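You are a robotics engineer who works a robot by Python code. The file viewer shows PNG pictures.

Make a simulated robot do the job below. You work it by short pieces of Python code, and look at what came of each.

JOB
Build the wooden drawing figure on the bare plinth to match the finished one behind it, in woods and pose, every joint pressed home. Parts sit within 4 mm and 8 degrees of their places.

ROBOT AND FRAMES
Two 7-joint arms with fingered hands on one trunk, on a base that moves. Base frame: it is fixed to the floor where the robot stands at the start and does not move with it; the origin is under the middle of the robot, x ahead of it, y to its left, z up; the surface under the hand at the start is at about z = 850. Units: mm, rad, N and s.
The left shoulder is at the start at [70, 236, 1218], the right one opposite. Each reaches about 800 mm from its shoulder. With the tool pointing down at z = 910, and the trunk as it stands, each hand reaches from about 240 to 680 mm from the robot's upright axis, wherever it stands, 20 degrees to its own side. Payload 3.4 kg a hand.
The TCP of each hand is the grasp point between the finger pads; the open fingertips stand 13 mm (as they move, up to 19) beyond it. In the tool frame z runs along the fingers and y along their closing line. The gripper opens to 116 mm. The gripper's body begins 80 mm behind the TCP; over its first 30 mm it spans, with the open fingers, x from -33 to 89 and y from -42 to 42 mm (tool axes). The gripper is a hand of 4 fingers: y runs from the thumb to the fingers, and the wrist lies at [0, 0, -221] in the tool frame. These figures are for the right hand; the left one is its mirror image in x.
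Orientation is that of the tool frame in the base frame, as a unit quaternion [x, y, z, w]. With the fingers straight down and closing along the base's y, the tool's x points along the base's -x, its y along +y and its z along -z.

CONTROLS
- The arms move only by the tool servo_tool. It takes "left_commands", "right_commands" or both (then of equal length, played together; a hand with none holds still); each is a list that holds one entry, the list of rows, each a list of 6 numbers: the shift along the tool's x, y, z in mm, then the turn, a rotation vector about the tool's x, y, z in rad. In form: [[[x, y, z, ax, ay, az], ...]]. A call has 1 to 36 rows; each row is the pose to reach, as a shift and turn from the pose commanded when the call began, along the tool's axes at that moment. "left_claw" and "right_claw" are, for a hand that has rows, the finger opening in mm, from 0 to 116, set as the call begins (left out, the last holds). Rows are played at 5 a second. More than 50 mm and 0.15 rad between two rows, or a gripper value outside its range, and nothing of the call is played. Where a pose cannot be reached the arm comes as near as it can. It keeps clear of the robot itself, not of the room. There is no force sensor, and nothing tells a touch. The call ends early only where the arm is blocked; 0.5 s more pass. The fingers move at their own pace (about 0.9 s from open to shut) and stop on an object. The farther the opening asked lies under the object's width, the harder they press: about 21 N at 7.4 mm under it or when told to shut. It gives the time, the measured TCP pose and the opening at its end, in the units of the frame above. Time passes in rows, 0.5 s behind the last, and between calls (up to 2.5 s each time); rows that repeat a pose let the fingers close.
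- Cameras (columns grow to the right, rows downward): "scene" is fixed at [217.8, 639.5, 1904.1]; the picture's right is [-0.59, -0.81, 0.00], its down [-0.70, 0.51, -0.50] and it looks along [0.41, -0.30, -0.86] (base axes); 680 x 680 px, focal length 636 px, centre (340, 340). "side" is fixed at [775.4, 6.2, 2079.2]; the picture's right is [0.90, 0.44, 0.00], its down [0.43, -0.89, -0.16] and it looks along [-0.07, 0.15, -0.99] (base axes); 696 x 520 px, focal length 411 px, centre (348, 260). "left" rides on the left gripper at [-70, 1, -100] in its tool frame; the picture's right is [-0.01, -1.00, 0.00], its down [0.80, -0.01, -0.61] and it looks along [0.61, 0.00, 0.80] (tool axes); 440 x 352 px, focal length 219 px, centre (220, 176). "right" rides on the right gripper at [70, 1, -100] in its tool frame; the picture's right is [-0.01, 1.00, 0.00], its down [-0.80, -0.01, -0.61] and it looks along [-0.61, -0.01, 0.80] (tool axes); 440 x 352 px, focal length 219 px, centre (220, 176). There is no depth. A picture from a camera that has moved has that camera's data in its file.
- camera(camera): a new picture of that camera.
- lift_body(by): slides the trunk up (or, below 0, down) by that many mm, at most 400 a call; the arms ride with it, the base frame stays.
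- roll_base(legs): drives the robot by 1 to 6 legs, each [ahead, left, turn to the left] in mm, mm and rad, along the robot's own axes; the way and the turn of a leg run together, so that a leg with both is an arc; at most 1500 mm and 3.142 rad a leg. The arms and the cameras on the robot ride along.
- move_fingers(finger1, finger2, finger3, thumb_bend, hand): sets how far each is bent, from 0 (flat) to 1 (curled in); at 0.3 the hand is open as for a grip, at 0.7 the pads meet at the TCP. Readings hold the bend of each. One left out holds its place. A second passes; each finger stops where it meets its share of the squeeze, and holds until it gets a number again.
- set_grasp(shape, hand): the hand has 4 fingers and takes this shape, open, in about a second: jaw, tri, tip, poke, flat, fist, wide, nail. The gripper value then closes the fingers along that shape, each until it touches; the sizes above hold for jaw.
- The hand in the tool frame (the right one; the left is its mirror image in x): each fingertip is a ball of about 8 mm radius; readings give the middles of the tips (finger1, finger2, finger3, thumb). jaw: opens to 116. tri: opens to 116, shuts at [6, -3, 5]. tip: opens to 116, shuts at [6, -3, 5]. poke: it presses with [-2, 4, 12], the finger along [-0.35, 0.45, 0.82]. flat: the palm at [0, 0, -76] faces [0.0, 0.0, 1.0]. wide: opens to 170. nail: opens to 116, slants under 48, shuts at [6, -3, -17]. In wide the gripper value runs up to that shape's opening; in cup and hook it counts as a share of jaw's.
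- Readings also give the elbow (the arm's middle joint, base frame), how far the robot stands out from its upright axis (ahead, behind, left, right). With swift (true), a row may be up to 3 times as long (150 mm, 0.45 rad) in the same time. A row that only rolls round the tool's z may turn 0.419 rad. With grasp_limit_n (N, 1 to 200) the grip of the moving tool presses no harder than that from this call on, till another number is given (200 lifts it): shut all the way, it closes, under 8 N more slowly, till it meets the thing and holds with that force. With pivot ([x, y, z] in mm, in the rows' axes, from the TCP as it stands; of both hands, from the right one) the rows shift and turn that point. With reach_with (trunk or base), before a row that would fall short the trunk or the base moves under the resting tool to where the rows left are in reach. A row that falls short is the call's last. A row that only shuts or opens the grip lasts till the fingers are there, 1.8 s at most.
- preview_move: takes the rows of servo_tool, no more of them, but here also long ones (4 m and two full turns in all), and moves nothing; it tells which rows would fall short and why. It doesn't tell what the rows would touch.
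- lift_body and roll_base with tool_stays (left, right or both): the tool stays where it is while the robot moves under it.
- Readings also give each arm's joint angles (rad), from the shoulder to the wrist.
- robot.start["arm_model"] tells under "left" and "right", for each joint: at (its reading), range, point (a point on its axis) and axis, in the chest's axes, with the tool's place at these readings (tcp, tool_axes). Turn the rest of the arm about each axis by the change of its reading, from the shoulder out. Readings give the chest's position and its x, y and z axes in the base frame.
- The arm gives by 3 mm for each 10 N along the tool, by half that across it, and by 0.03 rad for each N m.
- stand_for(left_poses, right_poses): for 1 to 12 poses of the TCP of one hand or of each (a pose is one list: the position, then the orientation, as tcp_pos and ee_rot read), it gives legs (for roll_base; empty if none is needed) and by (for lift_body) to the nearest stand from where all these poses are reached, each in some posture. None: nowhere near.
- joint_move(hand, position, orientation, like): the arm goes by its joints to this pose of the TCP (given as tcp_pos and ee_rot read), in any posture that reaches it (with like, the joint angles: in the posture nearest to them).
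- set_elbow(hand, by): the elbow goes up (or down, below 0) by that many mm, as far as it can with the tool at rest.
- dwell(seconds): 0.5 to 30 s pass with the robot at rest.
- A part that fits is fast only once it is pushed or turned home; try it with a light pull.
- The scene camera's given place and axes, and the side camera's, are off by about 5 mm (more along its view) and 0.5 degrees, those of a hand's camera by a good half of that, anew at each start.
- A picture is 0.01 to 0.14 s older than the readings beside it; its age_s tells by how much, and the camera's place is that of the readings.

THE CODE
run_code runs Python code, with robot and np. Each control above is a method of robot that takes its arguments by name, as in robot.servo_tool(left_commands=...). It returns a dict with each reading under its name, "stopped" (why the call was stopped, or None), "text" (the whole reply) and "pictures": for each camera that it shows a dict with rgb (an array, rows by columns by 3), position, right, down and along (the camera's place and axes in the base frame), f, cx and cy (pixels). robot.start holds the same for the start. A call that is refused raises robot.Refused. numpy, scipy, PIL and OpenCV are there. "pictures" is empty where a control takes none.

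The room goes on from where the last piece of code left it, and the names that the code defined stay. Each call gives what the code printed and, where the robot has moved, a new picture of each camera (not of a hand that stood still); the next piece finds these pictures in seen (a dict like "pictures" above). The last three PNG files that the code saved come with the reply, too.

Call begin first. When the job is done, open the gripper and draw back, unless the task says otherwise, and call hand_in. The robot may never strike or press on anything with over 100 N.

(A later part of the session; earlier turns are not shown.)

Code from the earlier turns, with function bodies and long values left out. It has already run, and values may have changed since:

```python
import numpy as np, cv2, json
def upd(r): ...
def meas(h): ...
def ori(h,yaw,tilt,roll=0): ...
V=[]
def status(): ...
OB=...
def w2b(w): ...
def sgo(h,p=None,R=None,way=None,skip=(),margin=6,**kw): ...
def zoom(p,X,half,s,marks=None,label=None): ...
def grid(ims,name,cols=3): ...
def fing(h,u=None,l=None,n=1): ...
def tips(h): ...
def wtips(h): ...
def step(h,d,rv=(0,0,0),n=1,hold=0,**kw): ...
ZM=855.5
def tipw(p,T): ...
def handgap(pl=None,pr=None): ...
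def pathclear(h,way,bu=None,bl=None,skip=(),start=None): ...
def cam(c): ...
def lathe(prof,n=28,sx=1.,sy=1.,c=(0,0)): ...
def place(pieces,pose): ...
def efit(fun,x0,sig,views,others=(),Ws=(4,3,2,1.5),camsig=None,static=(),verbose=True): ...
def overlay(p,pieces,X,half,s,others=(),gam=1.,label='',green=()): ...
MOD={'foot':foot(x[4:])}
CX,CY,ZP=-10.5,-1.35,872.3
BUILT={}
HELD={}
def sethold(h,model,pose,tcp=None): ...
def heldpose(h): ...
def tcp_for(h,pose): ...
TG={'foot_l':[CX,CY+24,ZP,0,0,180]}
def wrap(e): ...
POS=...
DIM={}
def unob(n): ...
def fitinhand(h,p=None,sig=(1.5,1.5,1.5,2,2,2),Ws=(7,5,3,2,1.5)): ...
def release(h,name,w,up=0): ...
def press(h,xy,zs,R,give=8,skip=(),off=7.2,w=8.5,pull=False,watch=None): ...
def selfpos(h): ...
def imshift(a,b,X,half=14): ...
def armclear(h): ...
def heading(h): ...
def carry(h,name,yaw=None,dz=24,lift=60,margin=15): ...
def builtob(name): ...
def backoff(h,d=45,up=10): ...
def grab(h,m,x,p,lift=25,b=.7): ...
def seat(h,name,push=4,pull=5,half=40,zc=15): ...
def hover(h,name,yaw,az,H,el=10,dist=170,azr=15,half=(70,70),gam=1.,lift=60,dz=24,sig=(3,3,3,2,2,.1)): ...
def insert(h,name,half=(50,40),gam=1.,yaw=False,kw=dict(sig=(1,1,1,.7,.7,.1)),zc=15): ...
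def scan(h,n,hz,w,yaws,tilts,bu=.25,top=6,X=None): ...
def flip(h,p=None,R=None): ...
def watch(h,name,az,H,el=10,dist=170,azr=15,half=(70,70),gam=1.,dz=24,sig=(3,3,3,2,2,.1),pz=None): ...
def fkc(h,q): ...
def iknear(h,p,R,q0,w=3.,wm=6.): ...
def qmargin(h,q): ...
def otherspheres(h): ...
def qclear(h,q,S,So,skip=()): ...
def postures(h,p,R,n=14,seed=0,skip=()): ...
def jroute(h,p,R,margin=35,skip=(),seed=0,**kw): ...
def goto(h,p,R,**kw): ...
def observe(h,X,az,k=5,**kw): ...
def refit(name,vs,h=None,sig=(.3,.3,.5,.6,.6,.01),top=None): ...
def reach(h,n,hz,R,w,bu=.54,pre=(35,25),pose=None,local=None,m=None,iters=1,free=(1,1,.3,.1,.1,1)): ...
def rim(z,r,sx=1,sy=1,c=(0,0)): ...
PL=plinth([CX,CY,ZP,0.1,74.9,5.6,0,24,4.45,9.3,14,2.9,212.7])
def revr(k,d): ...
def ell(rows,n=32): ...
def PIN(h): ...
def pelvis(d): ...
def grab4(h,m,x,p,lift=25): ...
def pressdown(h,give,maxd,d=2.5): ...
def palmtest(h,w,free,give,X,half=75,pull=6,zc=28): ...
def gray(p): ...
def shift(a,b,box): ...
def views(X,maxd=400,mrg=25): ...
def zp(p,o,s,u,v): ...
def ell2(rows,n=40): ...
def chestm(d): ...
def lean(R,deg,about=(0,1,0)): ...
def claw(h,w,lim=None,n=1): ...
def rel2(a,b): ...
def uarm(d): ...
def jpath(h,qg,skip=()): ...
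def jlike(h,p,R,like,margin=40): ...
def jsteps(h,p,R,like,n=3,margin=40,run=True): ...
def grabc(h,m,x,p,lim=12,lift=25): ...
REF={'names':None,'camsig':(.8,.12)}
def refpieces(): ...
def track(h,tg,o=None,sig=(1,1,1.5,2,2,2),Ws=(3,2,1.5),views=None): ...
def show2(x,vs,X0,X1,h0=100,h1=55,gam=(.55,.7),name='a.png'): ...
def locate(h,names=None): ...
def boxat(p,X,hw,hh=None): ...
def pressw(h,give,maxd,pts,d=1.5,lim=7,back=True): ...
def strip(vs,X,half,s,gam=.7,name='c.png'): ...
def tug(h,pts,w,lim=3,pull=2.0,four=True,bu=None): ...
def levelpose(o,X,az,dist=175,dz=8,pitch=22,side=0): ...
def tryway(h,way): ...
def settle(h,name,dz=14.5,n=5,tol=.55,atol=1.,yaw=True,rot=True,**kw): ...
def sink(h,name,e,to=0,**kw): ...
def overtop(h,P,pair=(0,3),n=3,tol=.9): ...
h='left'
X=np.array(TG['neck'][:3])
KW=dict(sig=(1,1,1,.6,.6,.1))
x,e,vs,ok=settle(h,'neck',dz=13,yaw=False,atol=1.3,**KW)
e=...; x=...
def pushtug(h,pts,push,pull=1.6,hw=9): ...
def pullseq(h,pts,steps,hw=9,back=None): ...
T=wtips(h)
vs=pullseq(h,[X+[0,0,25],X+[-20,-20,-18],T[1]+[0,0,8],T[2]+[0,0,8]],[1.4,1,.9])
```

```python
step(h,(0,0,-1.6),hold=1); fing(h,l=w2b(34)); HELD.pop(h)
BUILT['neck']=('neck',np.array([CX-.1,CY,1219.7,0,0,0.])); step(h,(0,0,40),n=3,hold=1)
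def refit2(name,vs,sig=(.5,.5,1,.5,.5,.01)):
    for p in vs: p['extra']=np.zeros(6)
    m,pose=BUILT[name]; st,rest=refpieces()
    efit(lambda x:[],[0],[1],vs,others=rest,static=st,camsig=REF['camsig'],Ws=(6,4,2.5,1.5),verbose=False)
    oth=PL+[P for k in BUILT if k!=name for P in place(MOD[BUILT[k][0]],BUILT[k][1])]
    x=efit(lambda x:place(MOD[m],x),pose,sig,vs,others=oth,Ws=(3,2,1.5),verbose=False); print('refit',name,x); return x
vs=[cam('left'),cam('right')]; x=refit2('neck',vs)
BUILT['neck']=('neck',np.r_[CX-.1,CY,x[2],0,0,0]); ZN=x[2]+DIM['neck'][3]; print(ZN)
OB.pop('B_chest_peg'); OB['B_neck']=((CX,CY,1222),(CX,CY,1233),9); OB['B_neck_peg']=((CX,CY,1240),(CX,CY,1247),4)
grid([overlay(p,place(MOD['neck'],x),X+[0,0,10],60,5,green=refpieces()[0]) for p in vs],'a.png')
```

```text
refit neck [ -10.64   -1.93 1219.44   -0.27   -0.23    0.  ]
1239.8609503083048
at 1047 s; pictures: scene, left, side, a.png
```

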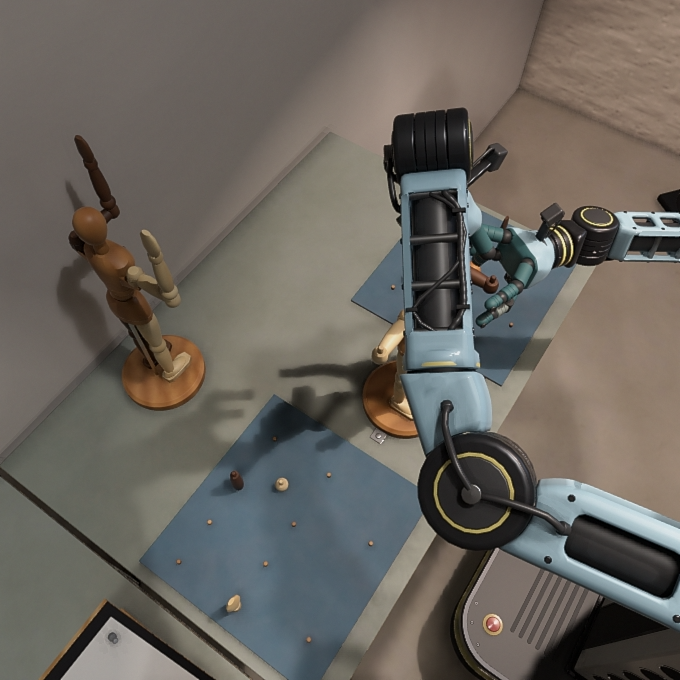

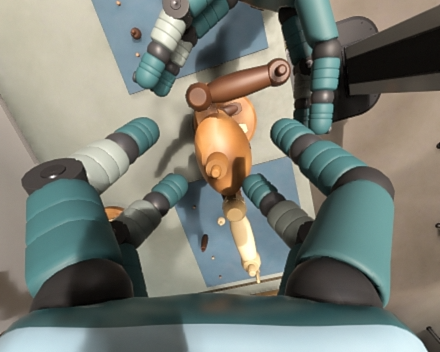

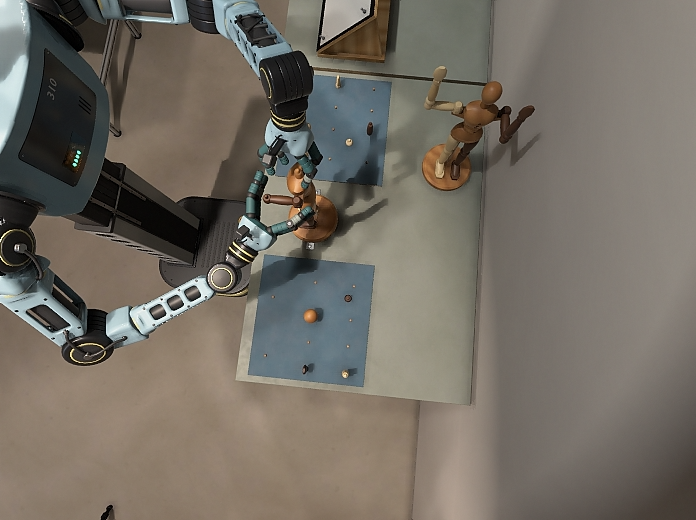

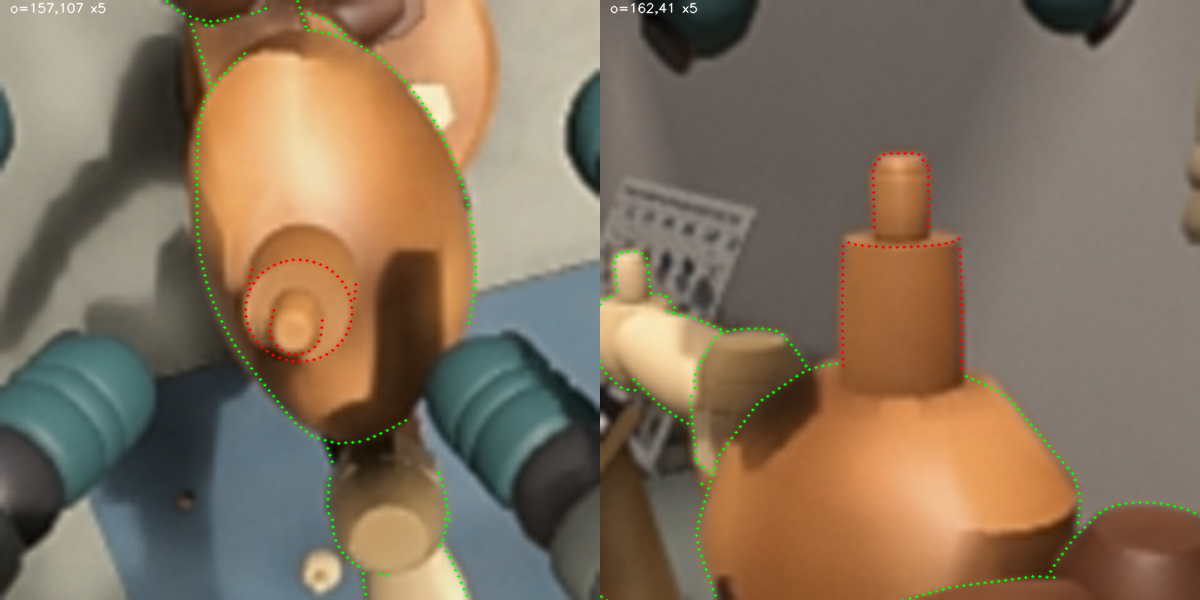

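```python
Xh=np.r_[POS['head'],ZM+30]; vv=sorted(views(Xh,420),key=lambda t:t[1]); print(vv)
ims=[]
for i,d,az,el in vv[:10]:
    hf=int(219*40/d); ims.append(cv2.resize(overlay(V[i],place(MOD['head'],np.r_[POS['head'],ZM+.3,0,0,0]),Xh,hf,8,label='%d az%d el%d'%(i,az,el)),(320,320),interpolation=cv2.INTER_AREA))
Xr=np.array([379,205,1270.]); vv=views(Xr,600); print(vv)
for i,d,az,el in vv[:10]:
    hf=int(219*42/d); ims.append(cv2.resize(zoom(V[i],Xr,hf,8,label='%d az%d el%d'%(i,az,el)),(320,320),interpolation=cv2.INTER_AREA))
grid(ims,'a.png',5)
```

```text
[(50, 231, 27, 33), (49, 262, -25, 26), (5, 277, 174, 82), (13, 277, -115, 77), (15, 281, 109, 74), (17, 283, 35, 66), (7, 284, 2, 70), (19, 284, -35, 66), (9, 285, 53, 77), (11, 290, -55, 74), (3, 301, 6, 84), (48, 333, -34, 72), (34, 340, -5, 75)]
[(20, 356, -21, 19), (21, 374, 48, 16), (22, 310, -13, 51), (23, 294, 75, 55), (24, 288, 68, 31), (25, 267, 64, 10)]
at 1047 s; pictures: a.png
```

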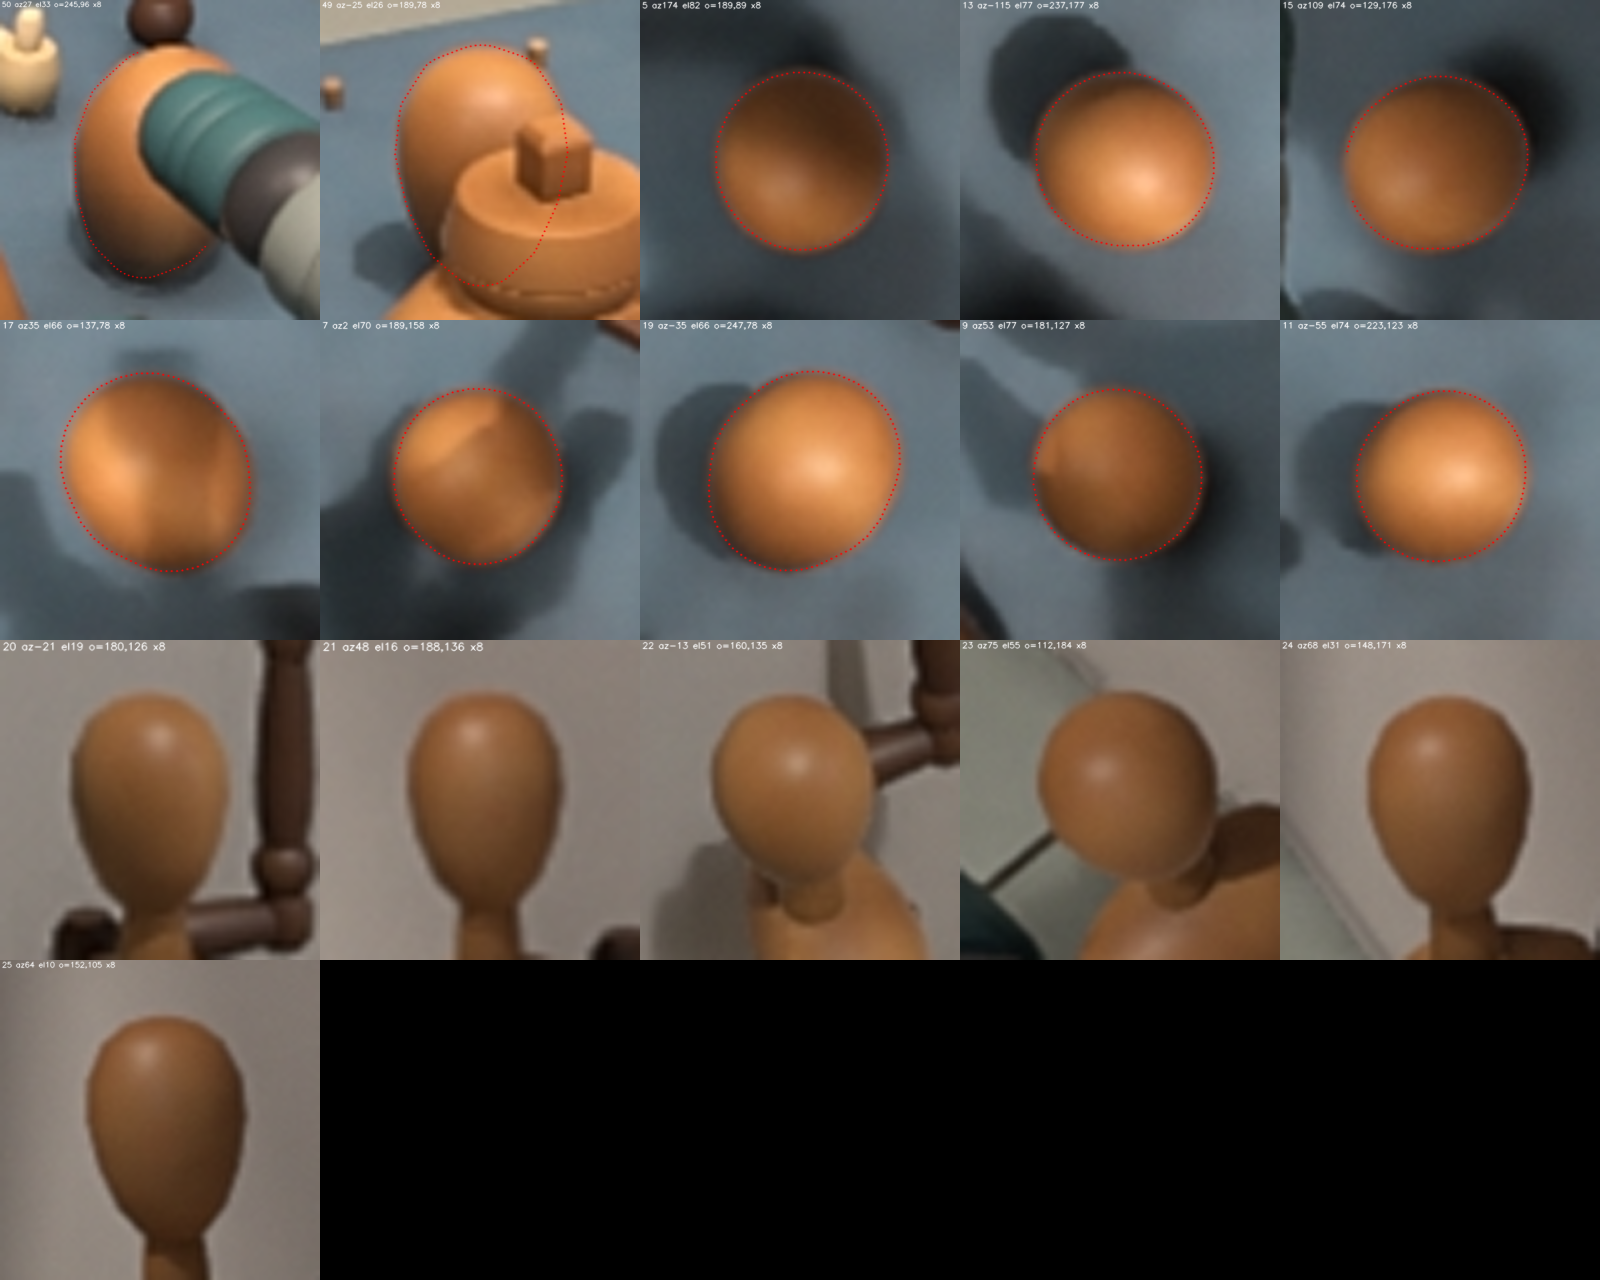

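```python
step('left',(-20,60,35),n=3); sgo('left',np.array([-70,220,1300.]),ori('left',-50,30),margin=20)
h='right'; p0,R0=meas(h); hd=R0[:,2]*[1,1,0]; hd/=np.linalg.norm(hd)
sgo(h,p0-hd*110,R0,margin=10)
RH=ori(h,35,18)
sgo(h,way=[(np.array([-40,-260,1160.]),ori(h,45,70)),(np.array([0,-300,1080.]),RH)],margin=20); status()
x,p=reach(h,'head',31.,RH,58,bu=.4,pre=(10,55),iters=2)
print(tipw(p,tips(h)).round(1))
```

```text
base [-534.62   -8.99] -0.1 chest z 1422.7
left [ -71.38  220.51 1300.4 ] q [0.997, 1.264, -0.696, 2.098, 1.646, -1.408, 1.464] elbow [-367.  480. 1387.] w 59.0
right [   0.22 -302.31 1081.3 ] q [0.712, 0.981, -0.84, 1.635, 1.176, -1.248, 1.44] elbow [-338. -462. 1306.] w 115.4
fit [  20.75 -295.8   856.16    0.     -0.     -0.02] sd [0.14 0.11 0.27 0.1  0.1  0.95] n/med [(100, 0.32)]
n 0 extra [0. 0. 0. 0. 0. 0.] part [  21.07 -295.56  856.17   -0.      0.     -0.05] to go [-0.97  0.23  0.01]
n 0 extra [0. 0. 0. 0. 0. 0.] part [  20.57 -297.26  857.72    0.03   -0.03    0.22] to go [-0.37 -2.74  1.88]
n 0 extra [0. 0. 0. 0. 0. 0.] part [  21.48 -294.34  856.43   -0.01    0.      0.16] to go [-0.04  3.5  -1.51]
[(7.8, 'head'), (25.0, 'table'), (73.9, 'hand_d')]
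[[  81.8 -319.5  900.9]
 [  42.7 -328.2  888.1]
 [   0.8 -267.6  888.5]
 [  21.2 -235.6  899.3]]
at 1065 s; pictures: scene, right, left, side, a.png
```

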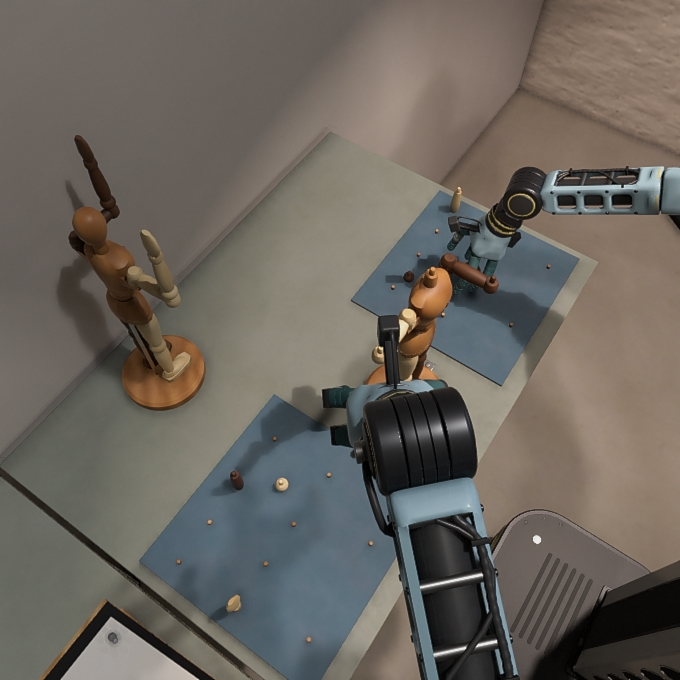

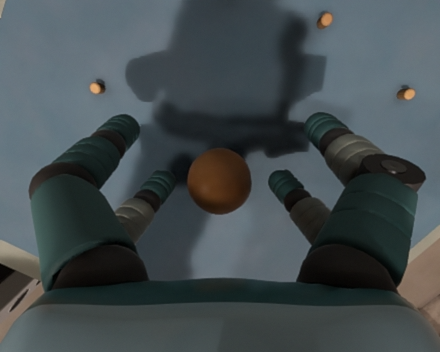

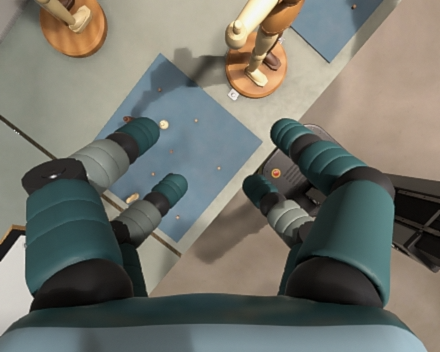

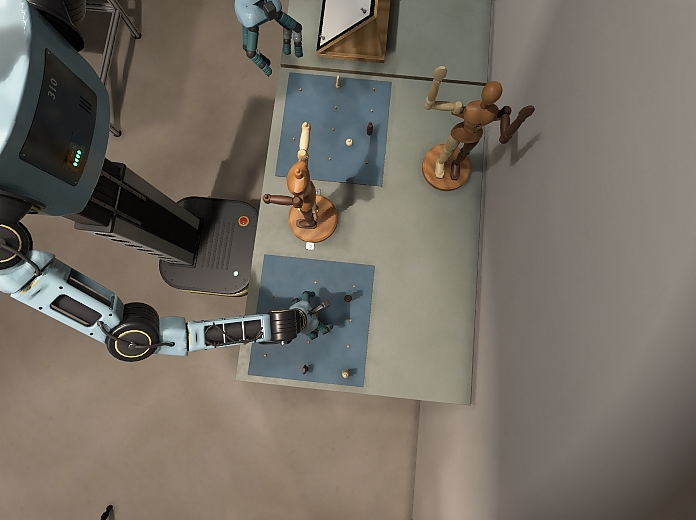

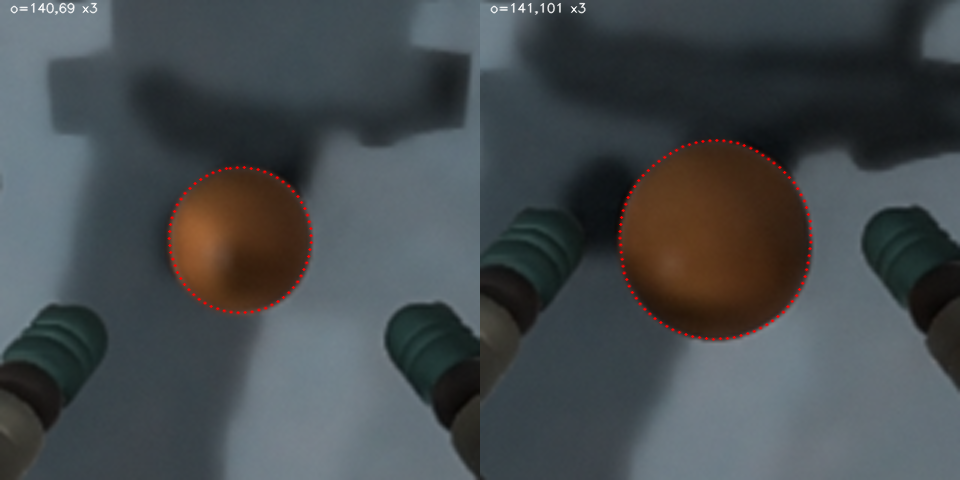

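```python
p=cam(h); p['extra']=np.zeros(6)
x=efit(lambda x:place(MOD['head'],x),x,[3,3,3,.1,.1,.1],[p],Ws=(4,3,2,1.5))
P,R=p['tcp']; print('head centre in tool',R.T@(x[:3]+[0,0,31]-P),'pinch',tips(h)[1:3].mean(0))
T=tipw(p,tips(h))
grid([zoom(p,x[:3]+[0,0,31],85,5,marks=[T[1],T[2],x[:3]+[0,0,31],T[1:3].mean(0)])],'a.png')
```

```text
fit [  21.56 -294.29  856.68   -0.01    0.01    0.17] sd [0.11 0.09 0.25 0.1  0.1  0.1 ] n/med [(137, 0.25)]
head centre in tool [-17.43  -2.89   6.53] pinch [-19.05   0.15   5.35]
at 1065 s; pictures: a.png
```

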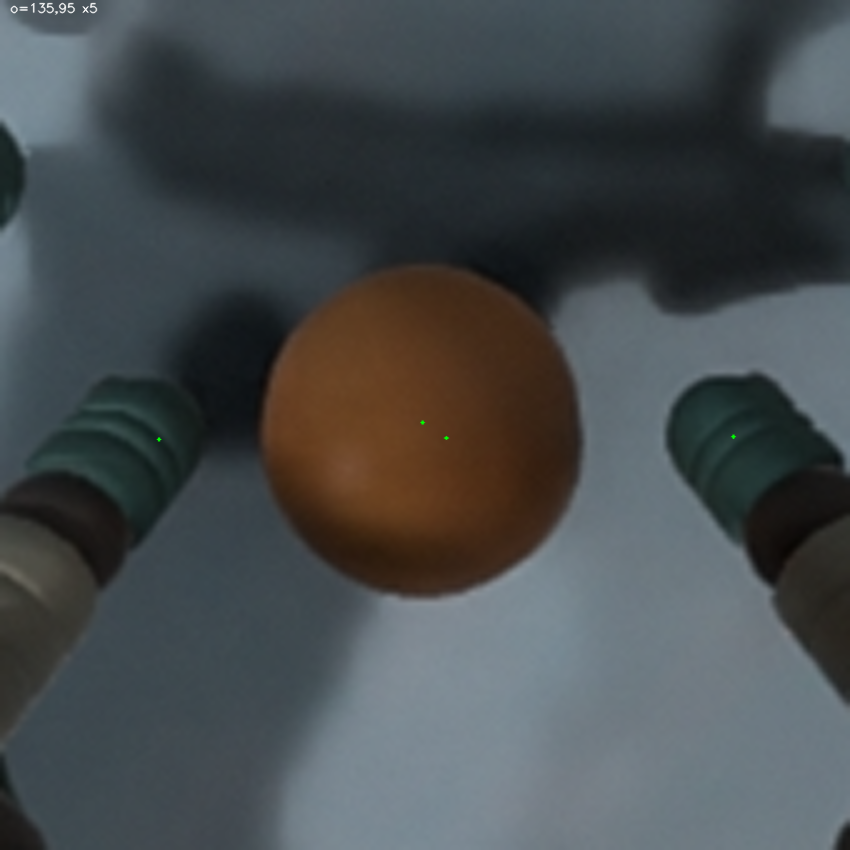

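```python
step(h,R@np.array([1.0,-2.0,1.2]),hold=1)
p=cam(h); p['extra']=np.zeros(6); x=efit(lambda x:place(MOD['head'],x),x,[3,3,1,.1,.1,.1],[p],Ws=(4,3,2,1.5))
P,R=p['tcp']; print('head centre in tool',R.T@(x[:3]+[0,0,31]-P))
grab(h,'head',x,p,lift=25)
p=fitinhand(h,sig=(2,2,1,1,1,.1)); print(heldpose(h))
grid([overlay(p,place(MOD['head'],heldpose(h)),heldpose(h)[:3]+[0,0,31],70,5,gam=.7)],'a.png')
```

```text
fit [  21.85 -294.97  856.91   -0.01    0.01    0.17] sd [0.11 0.09 0.25 0.1  0.1  0.1 ] n/med [(138, 0.27)]
head centre in tool [-16.87   0.3    4.79]
closed [-18.7  26.    8.  -19.5 -24.5   8.3] [0.4, 0.57, 0.57, 0.4]
lifted [-18.7  26.    8.  -19.5 -24.5   8.3]
fit [  21.31 -295.53  881.17    1.15    0.49    0.17] sd [0.36 0.35 0.29 0.62 0.65 0.1 ] n/med [(114, 0.22)]
in-hand change [ 0.07 -0.09  0.5   1.16  0.48 -0.  ]
[  21.31 -295.53  881.17    1.15    0.49    0.17]
at 1069 s; pictures: scene, right, side, a.png
```

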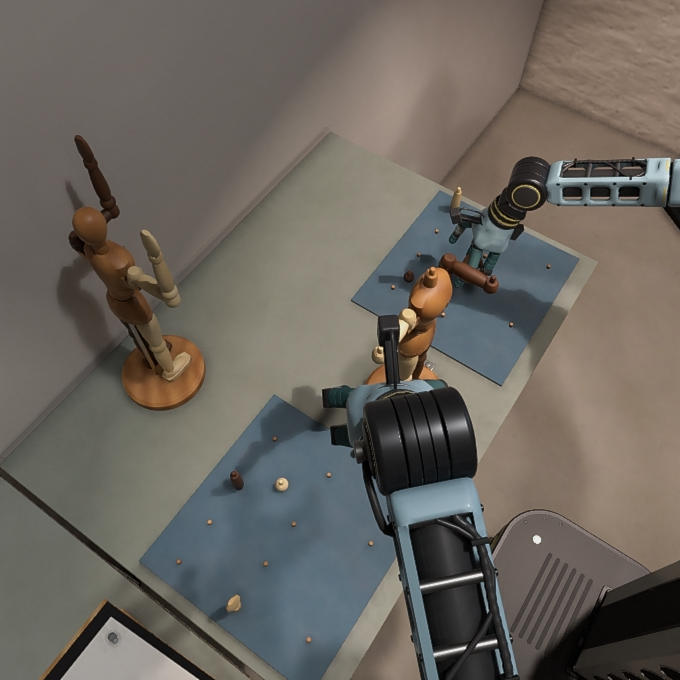

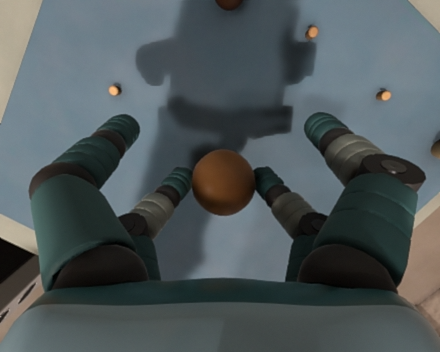

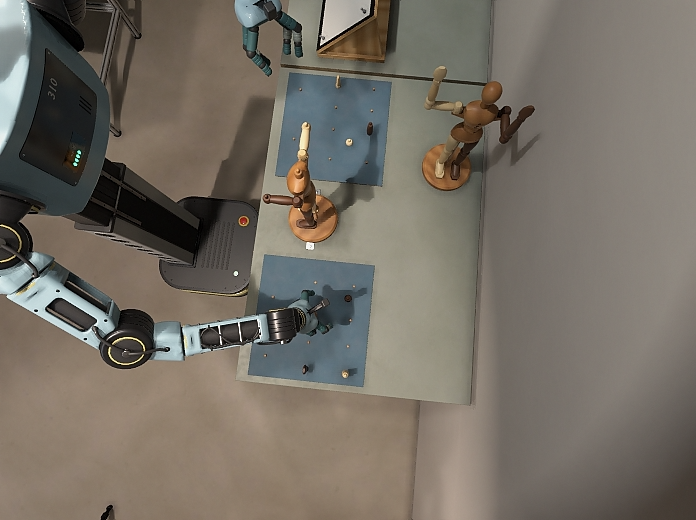

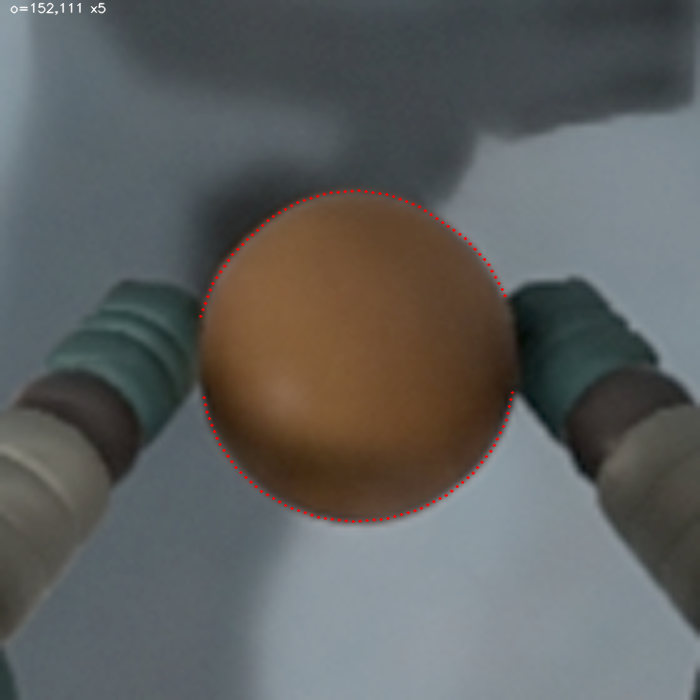

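```python
unob('head'); TG['head']=[CX-.1,CY,ZN,0,0,heldpose(h)[5]+50]
step(h,(0,0,100),n=4)
pT,RTt=tcp_for(h,np.add(TG['head'],[0,0,24,0,0,0])); print(pT,meas(h)[0],RTt[:,2])
way=[(np.array([-10,-280,1200.]),RH),(np.array([-10,-200,1330.]),RTt),(pT+[0,-10,25],RTt),(pT,RTt)]
print(pathclear(h,way)); sgo(h,way=way,step=30,hold=1)
X=np.array(TG['head'][:3]); upd(robot.set_grasp(shape='jaw',hand='left'))
OB['tmp']=((CX,CY,1260),(CX,CY,1300),21)
observe('left',X+[0,0,15],-30,el=5,dist=165,azr=15,pts=[X+[0,0,z] for z in(-40,0,30,80)])
status()
REF['names']=['chest','pelvis','uarm_d','uarm_l','neck']
x,e,vs=track(h,TG['head'],Ws=(7,5,3,2,1.5),sig=(2,2,2,2.5,2.5,.1)); print(e,[v['extra'].round(1) for v in vs],REF['off'])
show2(x,vs,X+[0,0,45],X+[0,0,30],100,85,gam=(.7,.8))
```

```text
[ -10.66   13.13 1305.01] [  33.   -287.95 1023.9 ] [ 0.05  0.3  -0.95]
[(42.5, 'B_neck_peg'), (49.9, 'B_neck'), (66.9, 'B_chest_c')]
view [-28.   7. 168.  -2.   3.]
base [-534.62   -8.99] -0.1 chest z 1428.5
left [ -53.83   14.38 1258.9 ] q [-0.283, -0.026, -0.347, 1.925, -0.567, 0.433, 2.073] elbow [-513.  207. 1154.] w 115.6
right [ -11.24   12.39 1305.8 ] q [1.428, 0.216, -1.073, 1.337, 1.421, -1.691, 1.145] elbow [-195. -280. 1401.] w 88.5
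[-0.24 -1.26 21.75  2.7   0.93 -0.12] [array([ 2.2,  1.1, -2.5, -0. , -0.1,  0.2]), array([-0. , -0.9,  0.6, -0. ,  0. , -0. ])] [ 1.92 -0.47  2.77]
at 1082 s; pictures: scene, right, left, side, a.png
```

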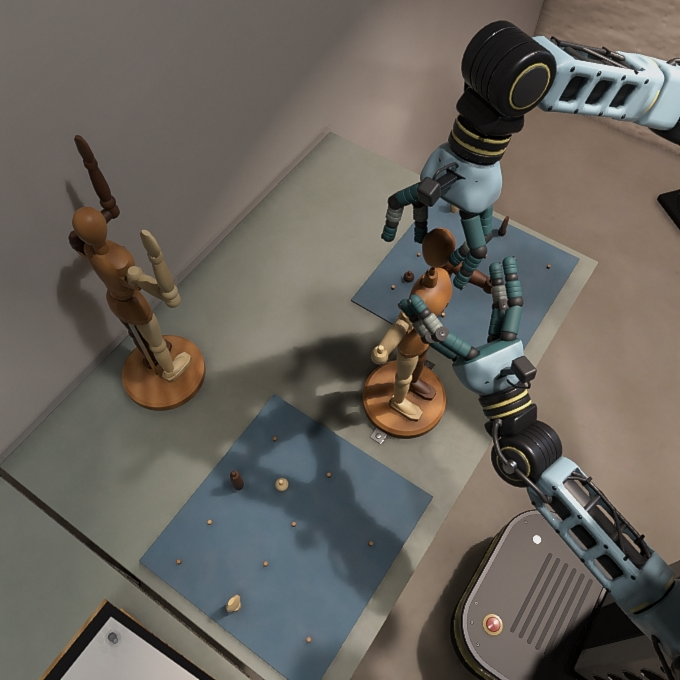

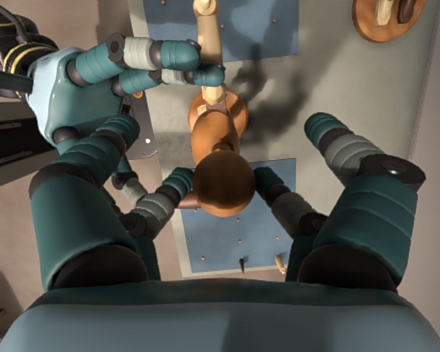

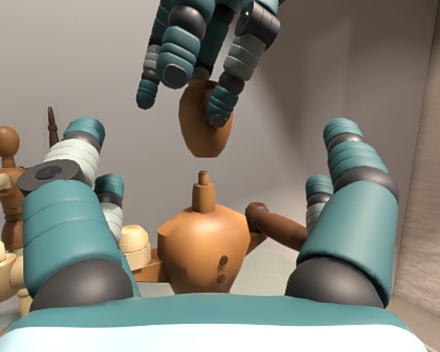

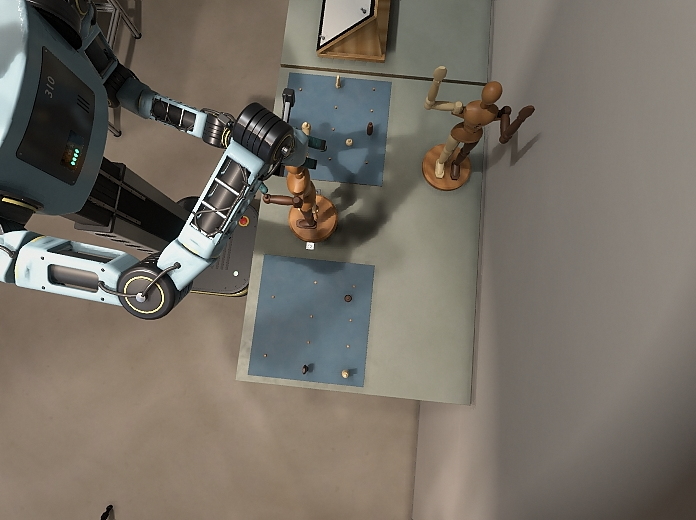

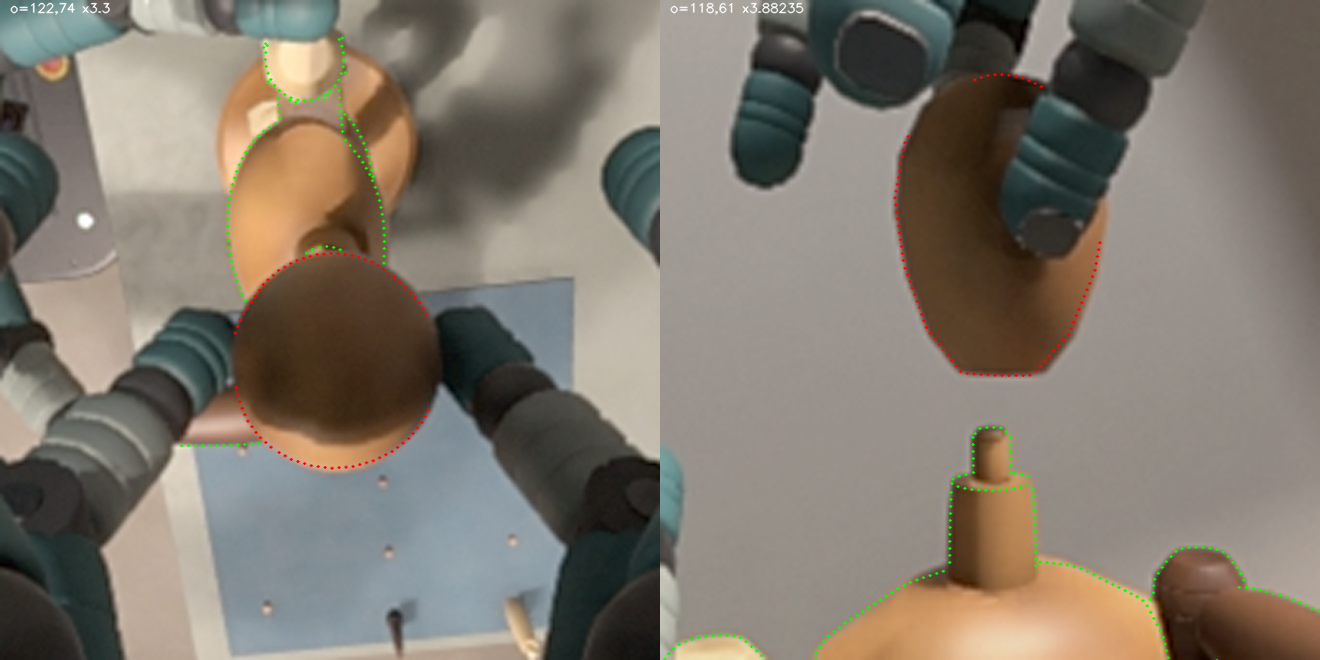

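```python
OB.pop('tmp'); backoff('left',18,-5)
y0=TG['head'][5]
for dy in(0,-30,-65):
    print(dy,[round(handgap(pr=tcp_for(h,np.r_[TG['head'][:2],ZN+dz,0,0,y0+dy]))) for dz in(24,0,-8)])
x,e,vs=track(h,TG['head'],Ws=(4,3,2,1.5),sig=(2,2,2,2,2,.1)); print(e)
TG['head'][5]=y0-70
pT,RTt=tcp_for(h,np.add(TG['head'],[0,0,22,0,0,0])); sgo(h,pT,RTt,step=15,hold=1)
x,e,vs=track(h,TG['head'],Ws=(6,4,3,2,1.5),sig=(2,2,2,1.5,1.5,.1)); print(e,[v['extra'].round(1) for v in vs],REF['off'])
show2(x,vs,X+[0,0,45],X+[0,0,25],100,70,gam=(.7,.8))
```

```text
0 [41, 32, 31]
-30 [25, 10, 8]
-65 [44, 32, 27]
[-0.15 -0.88 21.4   3.31  1.79 -0.12]
[ 2.25 -1.86 25.24 -1.61 -2.52  0.17] [array([ 1. ,  0.1, -0.3, -0.1,  0. ,  0.1]), array([ 0.3, -0.3, -1.3, -0. ,  0. , -0. ])] [ 0.15 -1.01  0.4 ]
at 1087 s; pictures: scene, right, left, side, a.png
```

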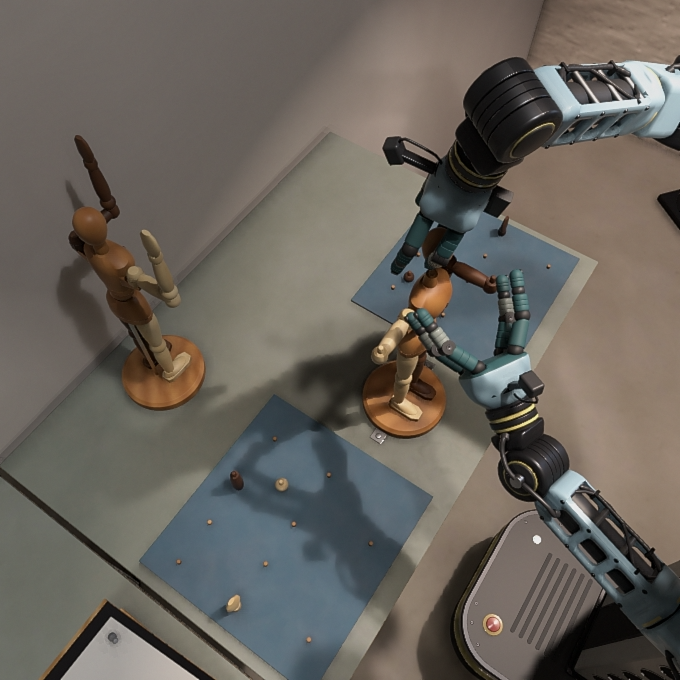

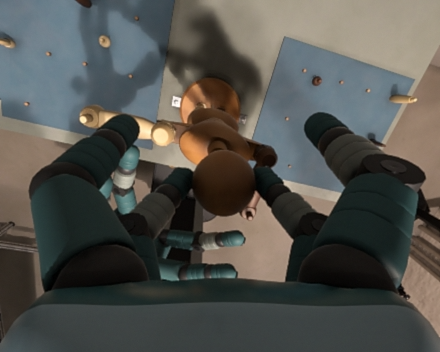

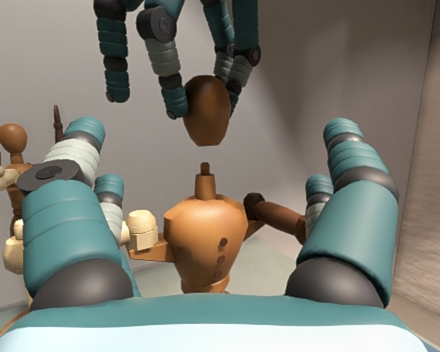

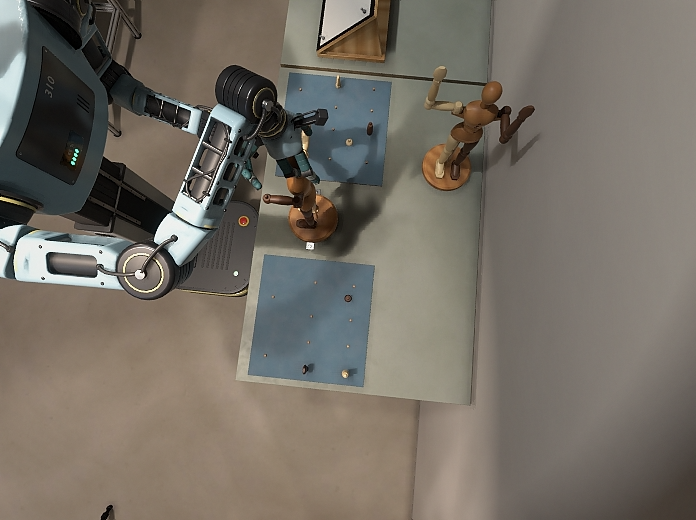

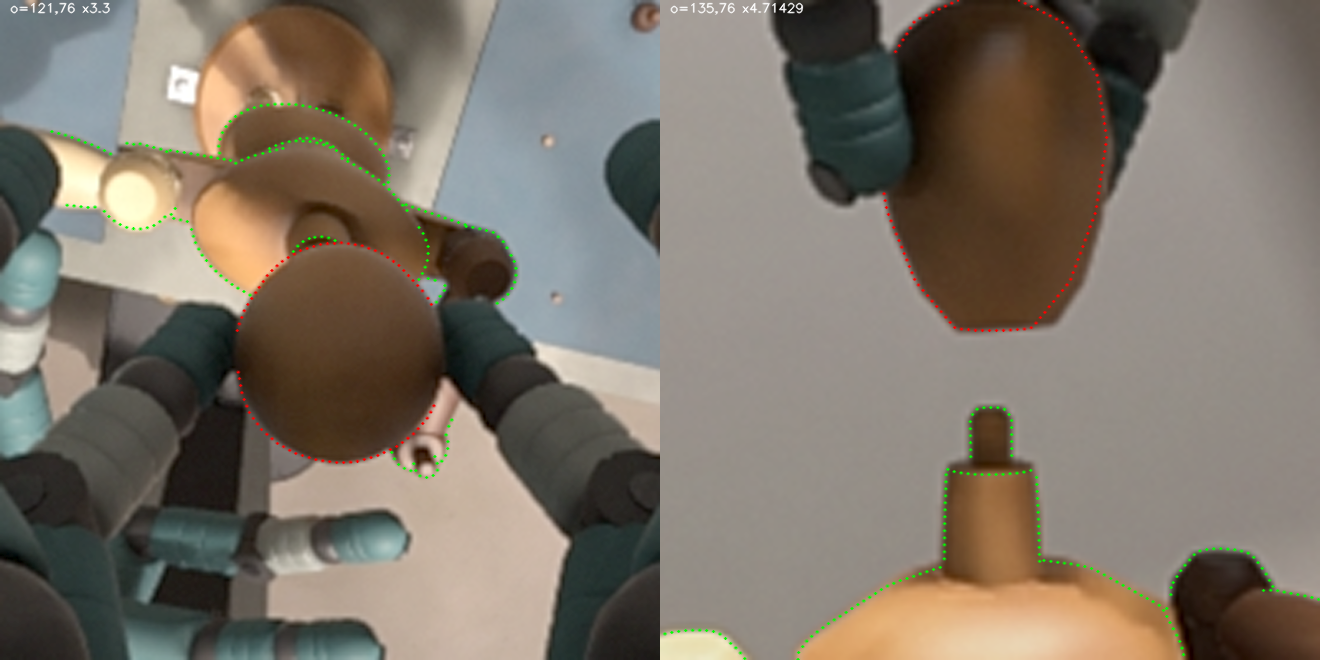

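```python
ZH=np.array([0,5,12,20,28,36,43,49,53,55.2])
def headm(d): return [lathe(list(zip(ZH*d[-1]/55.2,d[:-1])),36)]
d0=np.array([8.6,12,15.8,18.6,20,19.9,17.8,13.5,8,2.5,55.1]); st,rest=refpieces()
xx=efit(lambda x:place(headm(x[6:]),x[:6]),np.r_[x,d0],np.r_[2,2,2,3,3,.1,[1.]*10,.5],vs,others=st+rest,Ws=(5,3,2,1.5))
MOD['head']=headm(xx[6:]); x=xx[:6]; sethold(h,'head',x-np.r_[REF['off'],0,0,0]); print(wrap(x-TG['head']))
show2(x,vs,X+[0,0,45],X+[0,0,40],100,60,gam=(.7,.8))
```

```text
fit [ -10.2    -4.66 1265.22   -3.71    0.28  -19.67    8.89   13.23   16.47   19.06   20.29   20.42   17.67   14.31    9.85    1.82   55.56] sd [0.48 0.27 0.16 0.51 0.91 0.1  0.38 0.26 0.19 0.12 0.13 0.14 0.16 0.23 0.46 0.83 0.23] n/med [(108, 0.19), (112, 0.14)]
[ 0.4  -3.31 25.36 -3.71  0.28  0.16]
at 1087 s; pictures: a.png
```

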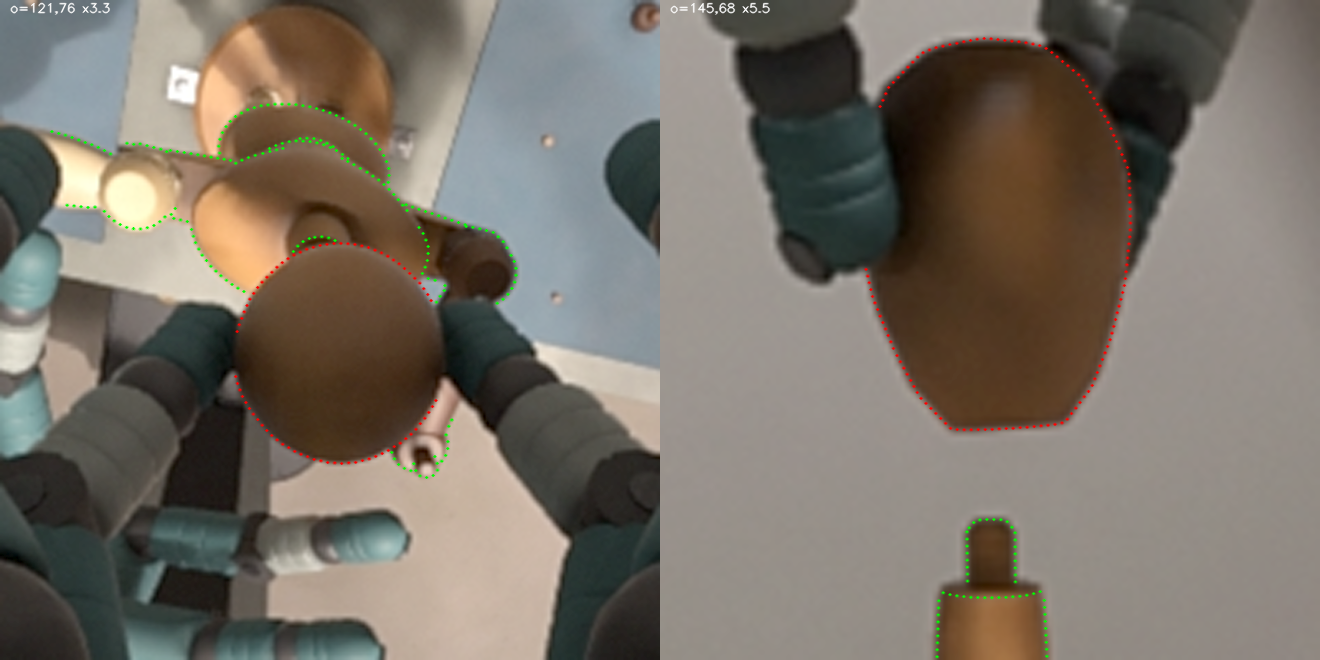

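```python
for yy in(y0+5,y0-72):
    TG['head'][5]=yy
    pT,RTt=tcp_for(h,np.add(TG['head'],[0,0,24,0,0,0])); sgo(h,pT,RTt,step=15,hold=1)
    x,e,vs=track(h,TG['head'],Ws=(6,4,3,2,1.5),sig=(1.5,1.5,1.5,1.5,1.5,.1)); print(yy,e,REF['off'])
KW=dict(sig=(1,1,1,.5,.5,.1))
x,e,vs,ok=settle(h,'head',dz=14,yaw=False,atol=1.2,**KW); print(ok,handgap())
show2(x,vs,X+[0,0,45],X+[0,0,25],100,60,gam=(.7,.8))
```

```text
55.17242629385037 [-0.78 -0.96 23.93  0.41  0.32  0.18] [1.03 0.23 2.52]
-21.82757370614963 [ 2.36 -1.54 27.   -0.6   0.22  0.03] [-1.26  0.59  1.58]
align [ 2.43 -1.57 27.   -0.67  0.13  0.03] [-1.2   0.61  1.63]
align [ 0.36 -0.34 13.68 -0.03 -0.24  0.04] [-0.53  0.1  -0.19]
True 36.82412803067701
at 1094 s; pictures: scene, right, side, a.png
```

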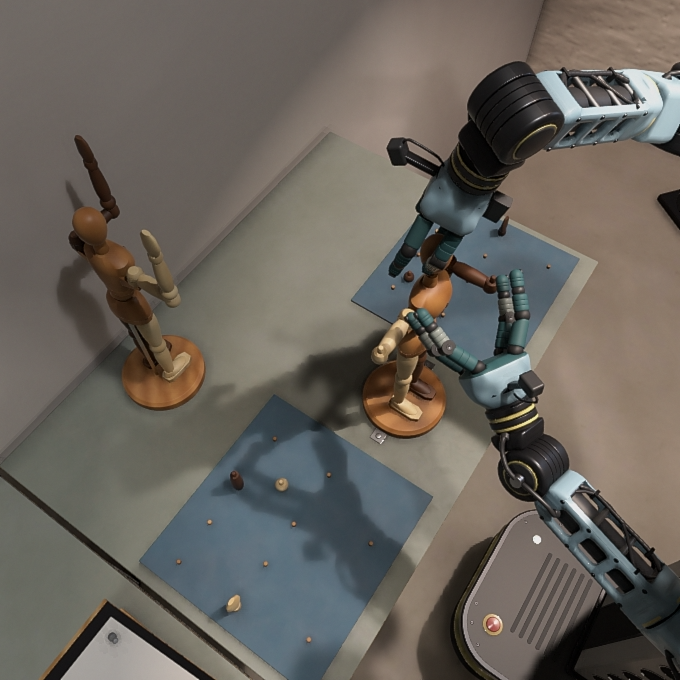

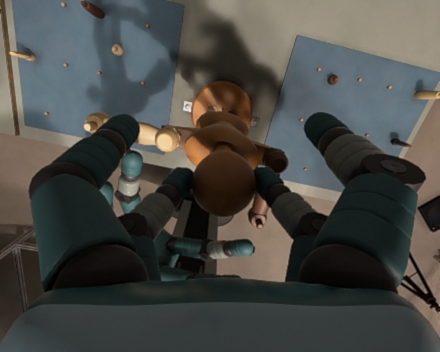

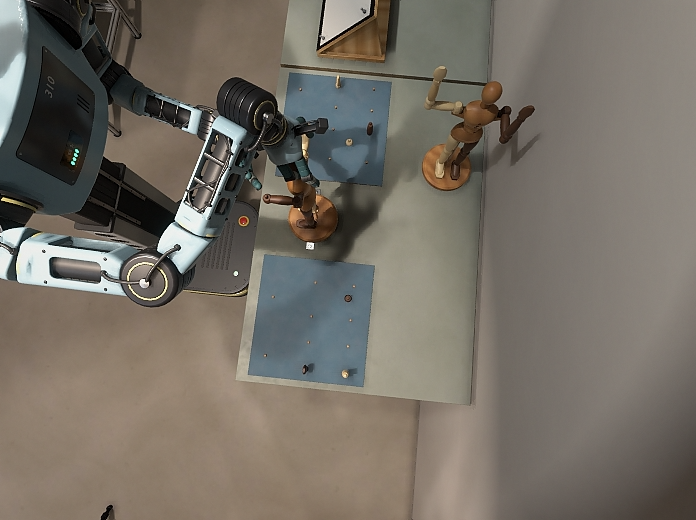

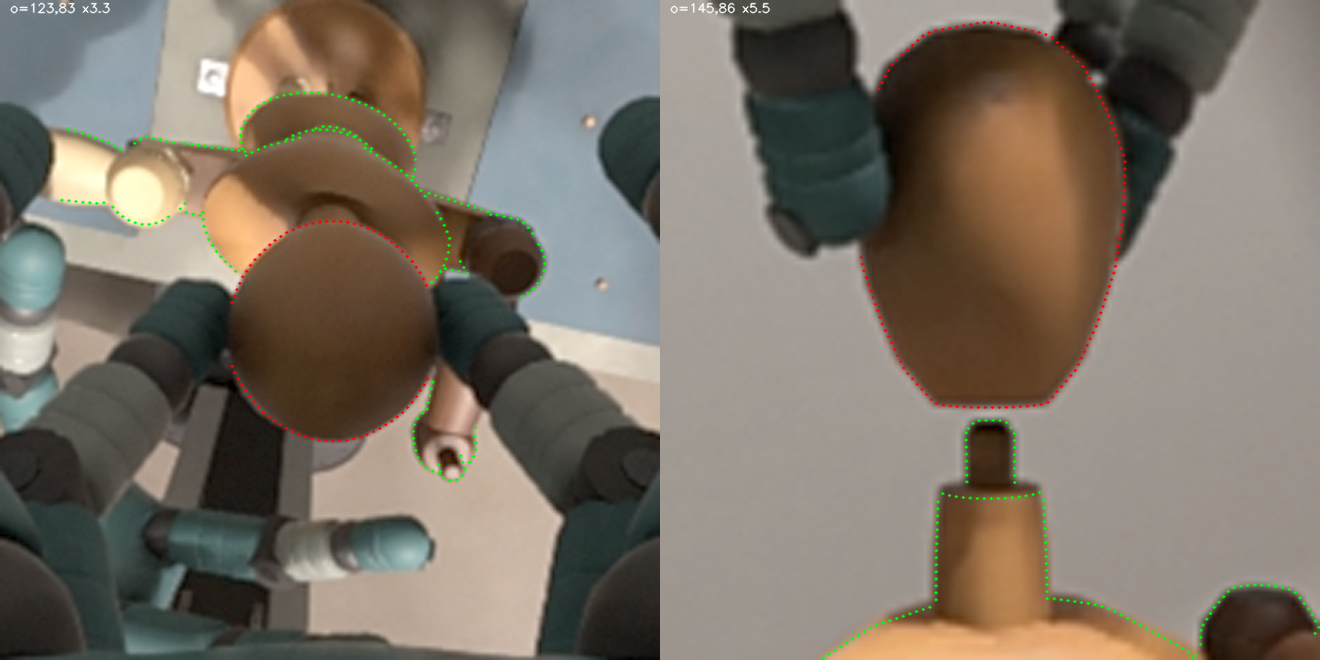

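```python
KW=dict(sig=(1,1,1,.8,.8,.1))
x,e,vs=sink(h,'head',e,to=-1.5,**KW)
show2(x,vs,X+[0,0,45],X+[0,0,20],100,55,gam=(.7,.8))
```

```text
cmd 11.7 [-0.59 -0.43 12.27 -0.34 -0.75  0.05]
cmd 9.7 [ 0.06 -0.45  9.9  -0.44 -1.04  0.05]
cmd 7.7 [ 1.04  0.02  7.98 -0.02 -2.17  0.05]
cmd 5.7 [ 1.27  0.11  6.28 -0.18 -2.49  0.05]
cmd 3.7 [ 1.32  0.02  3.56 -0.03 -3.7   0.05]
cmd 1.7 [ 1.77 -0.21  1.59 -0.28 -3.31  0.05]
cmd -0.3 [ 1.64 -0.11  0.53 -0.71 -2.84  0.06]
cmd -1.5 [ 1.82 -0.18  0.49 -0.58 -3.59  0.06]
at 1099 s; pictures: scene, right, side, a.png
```

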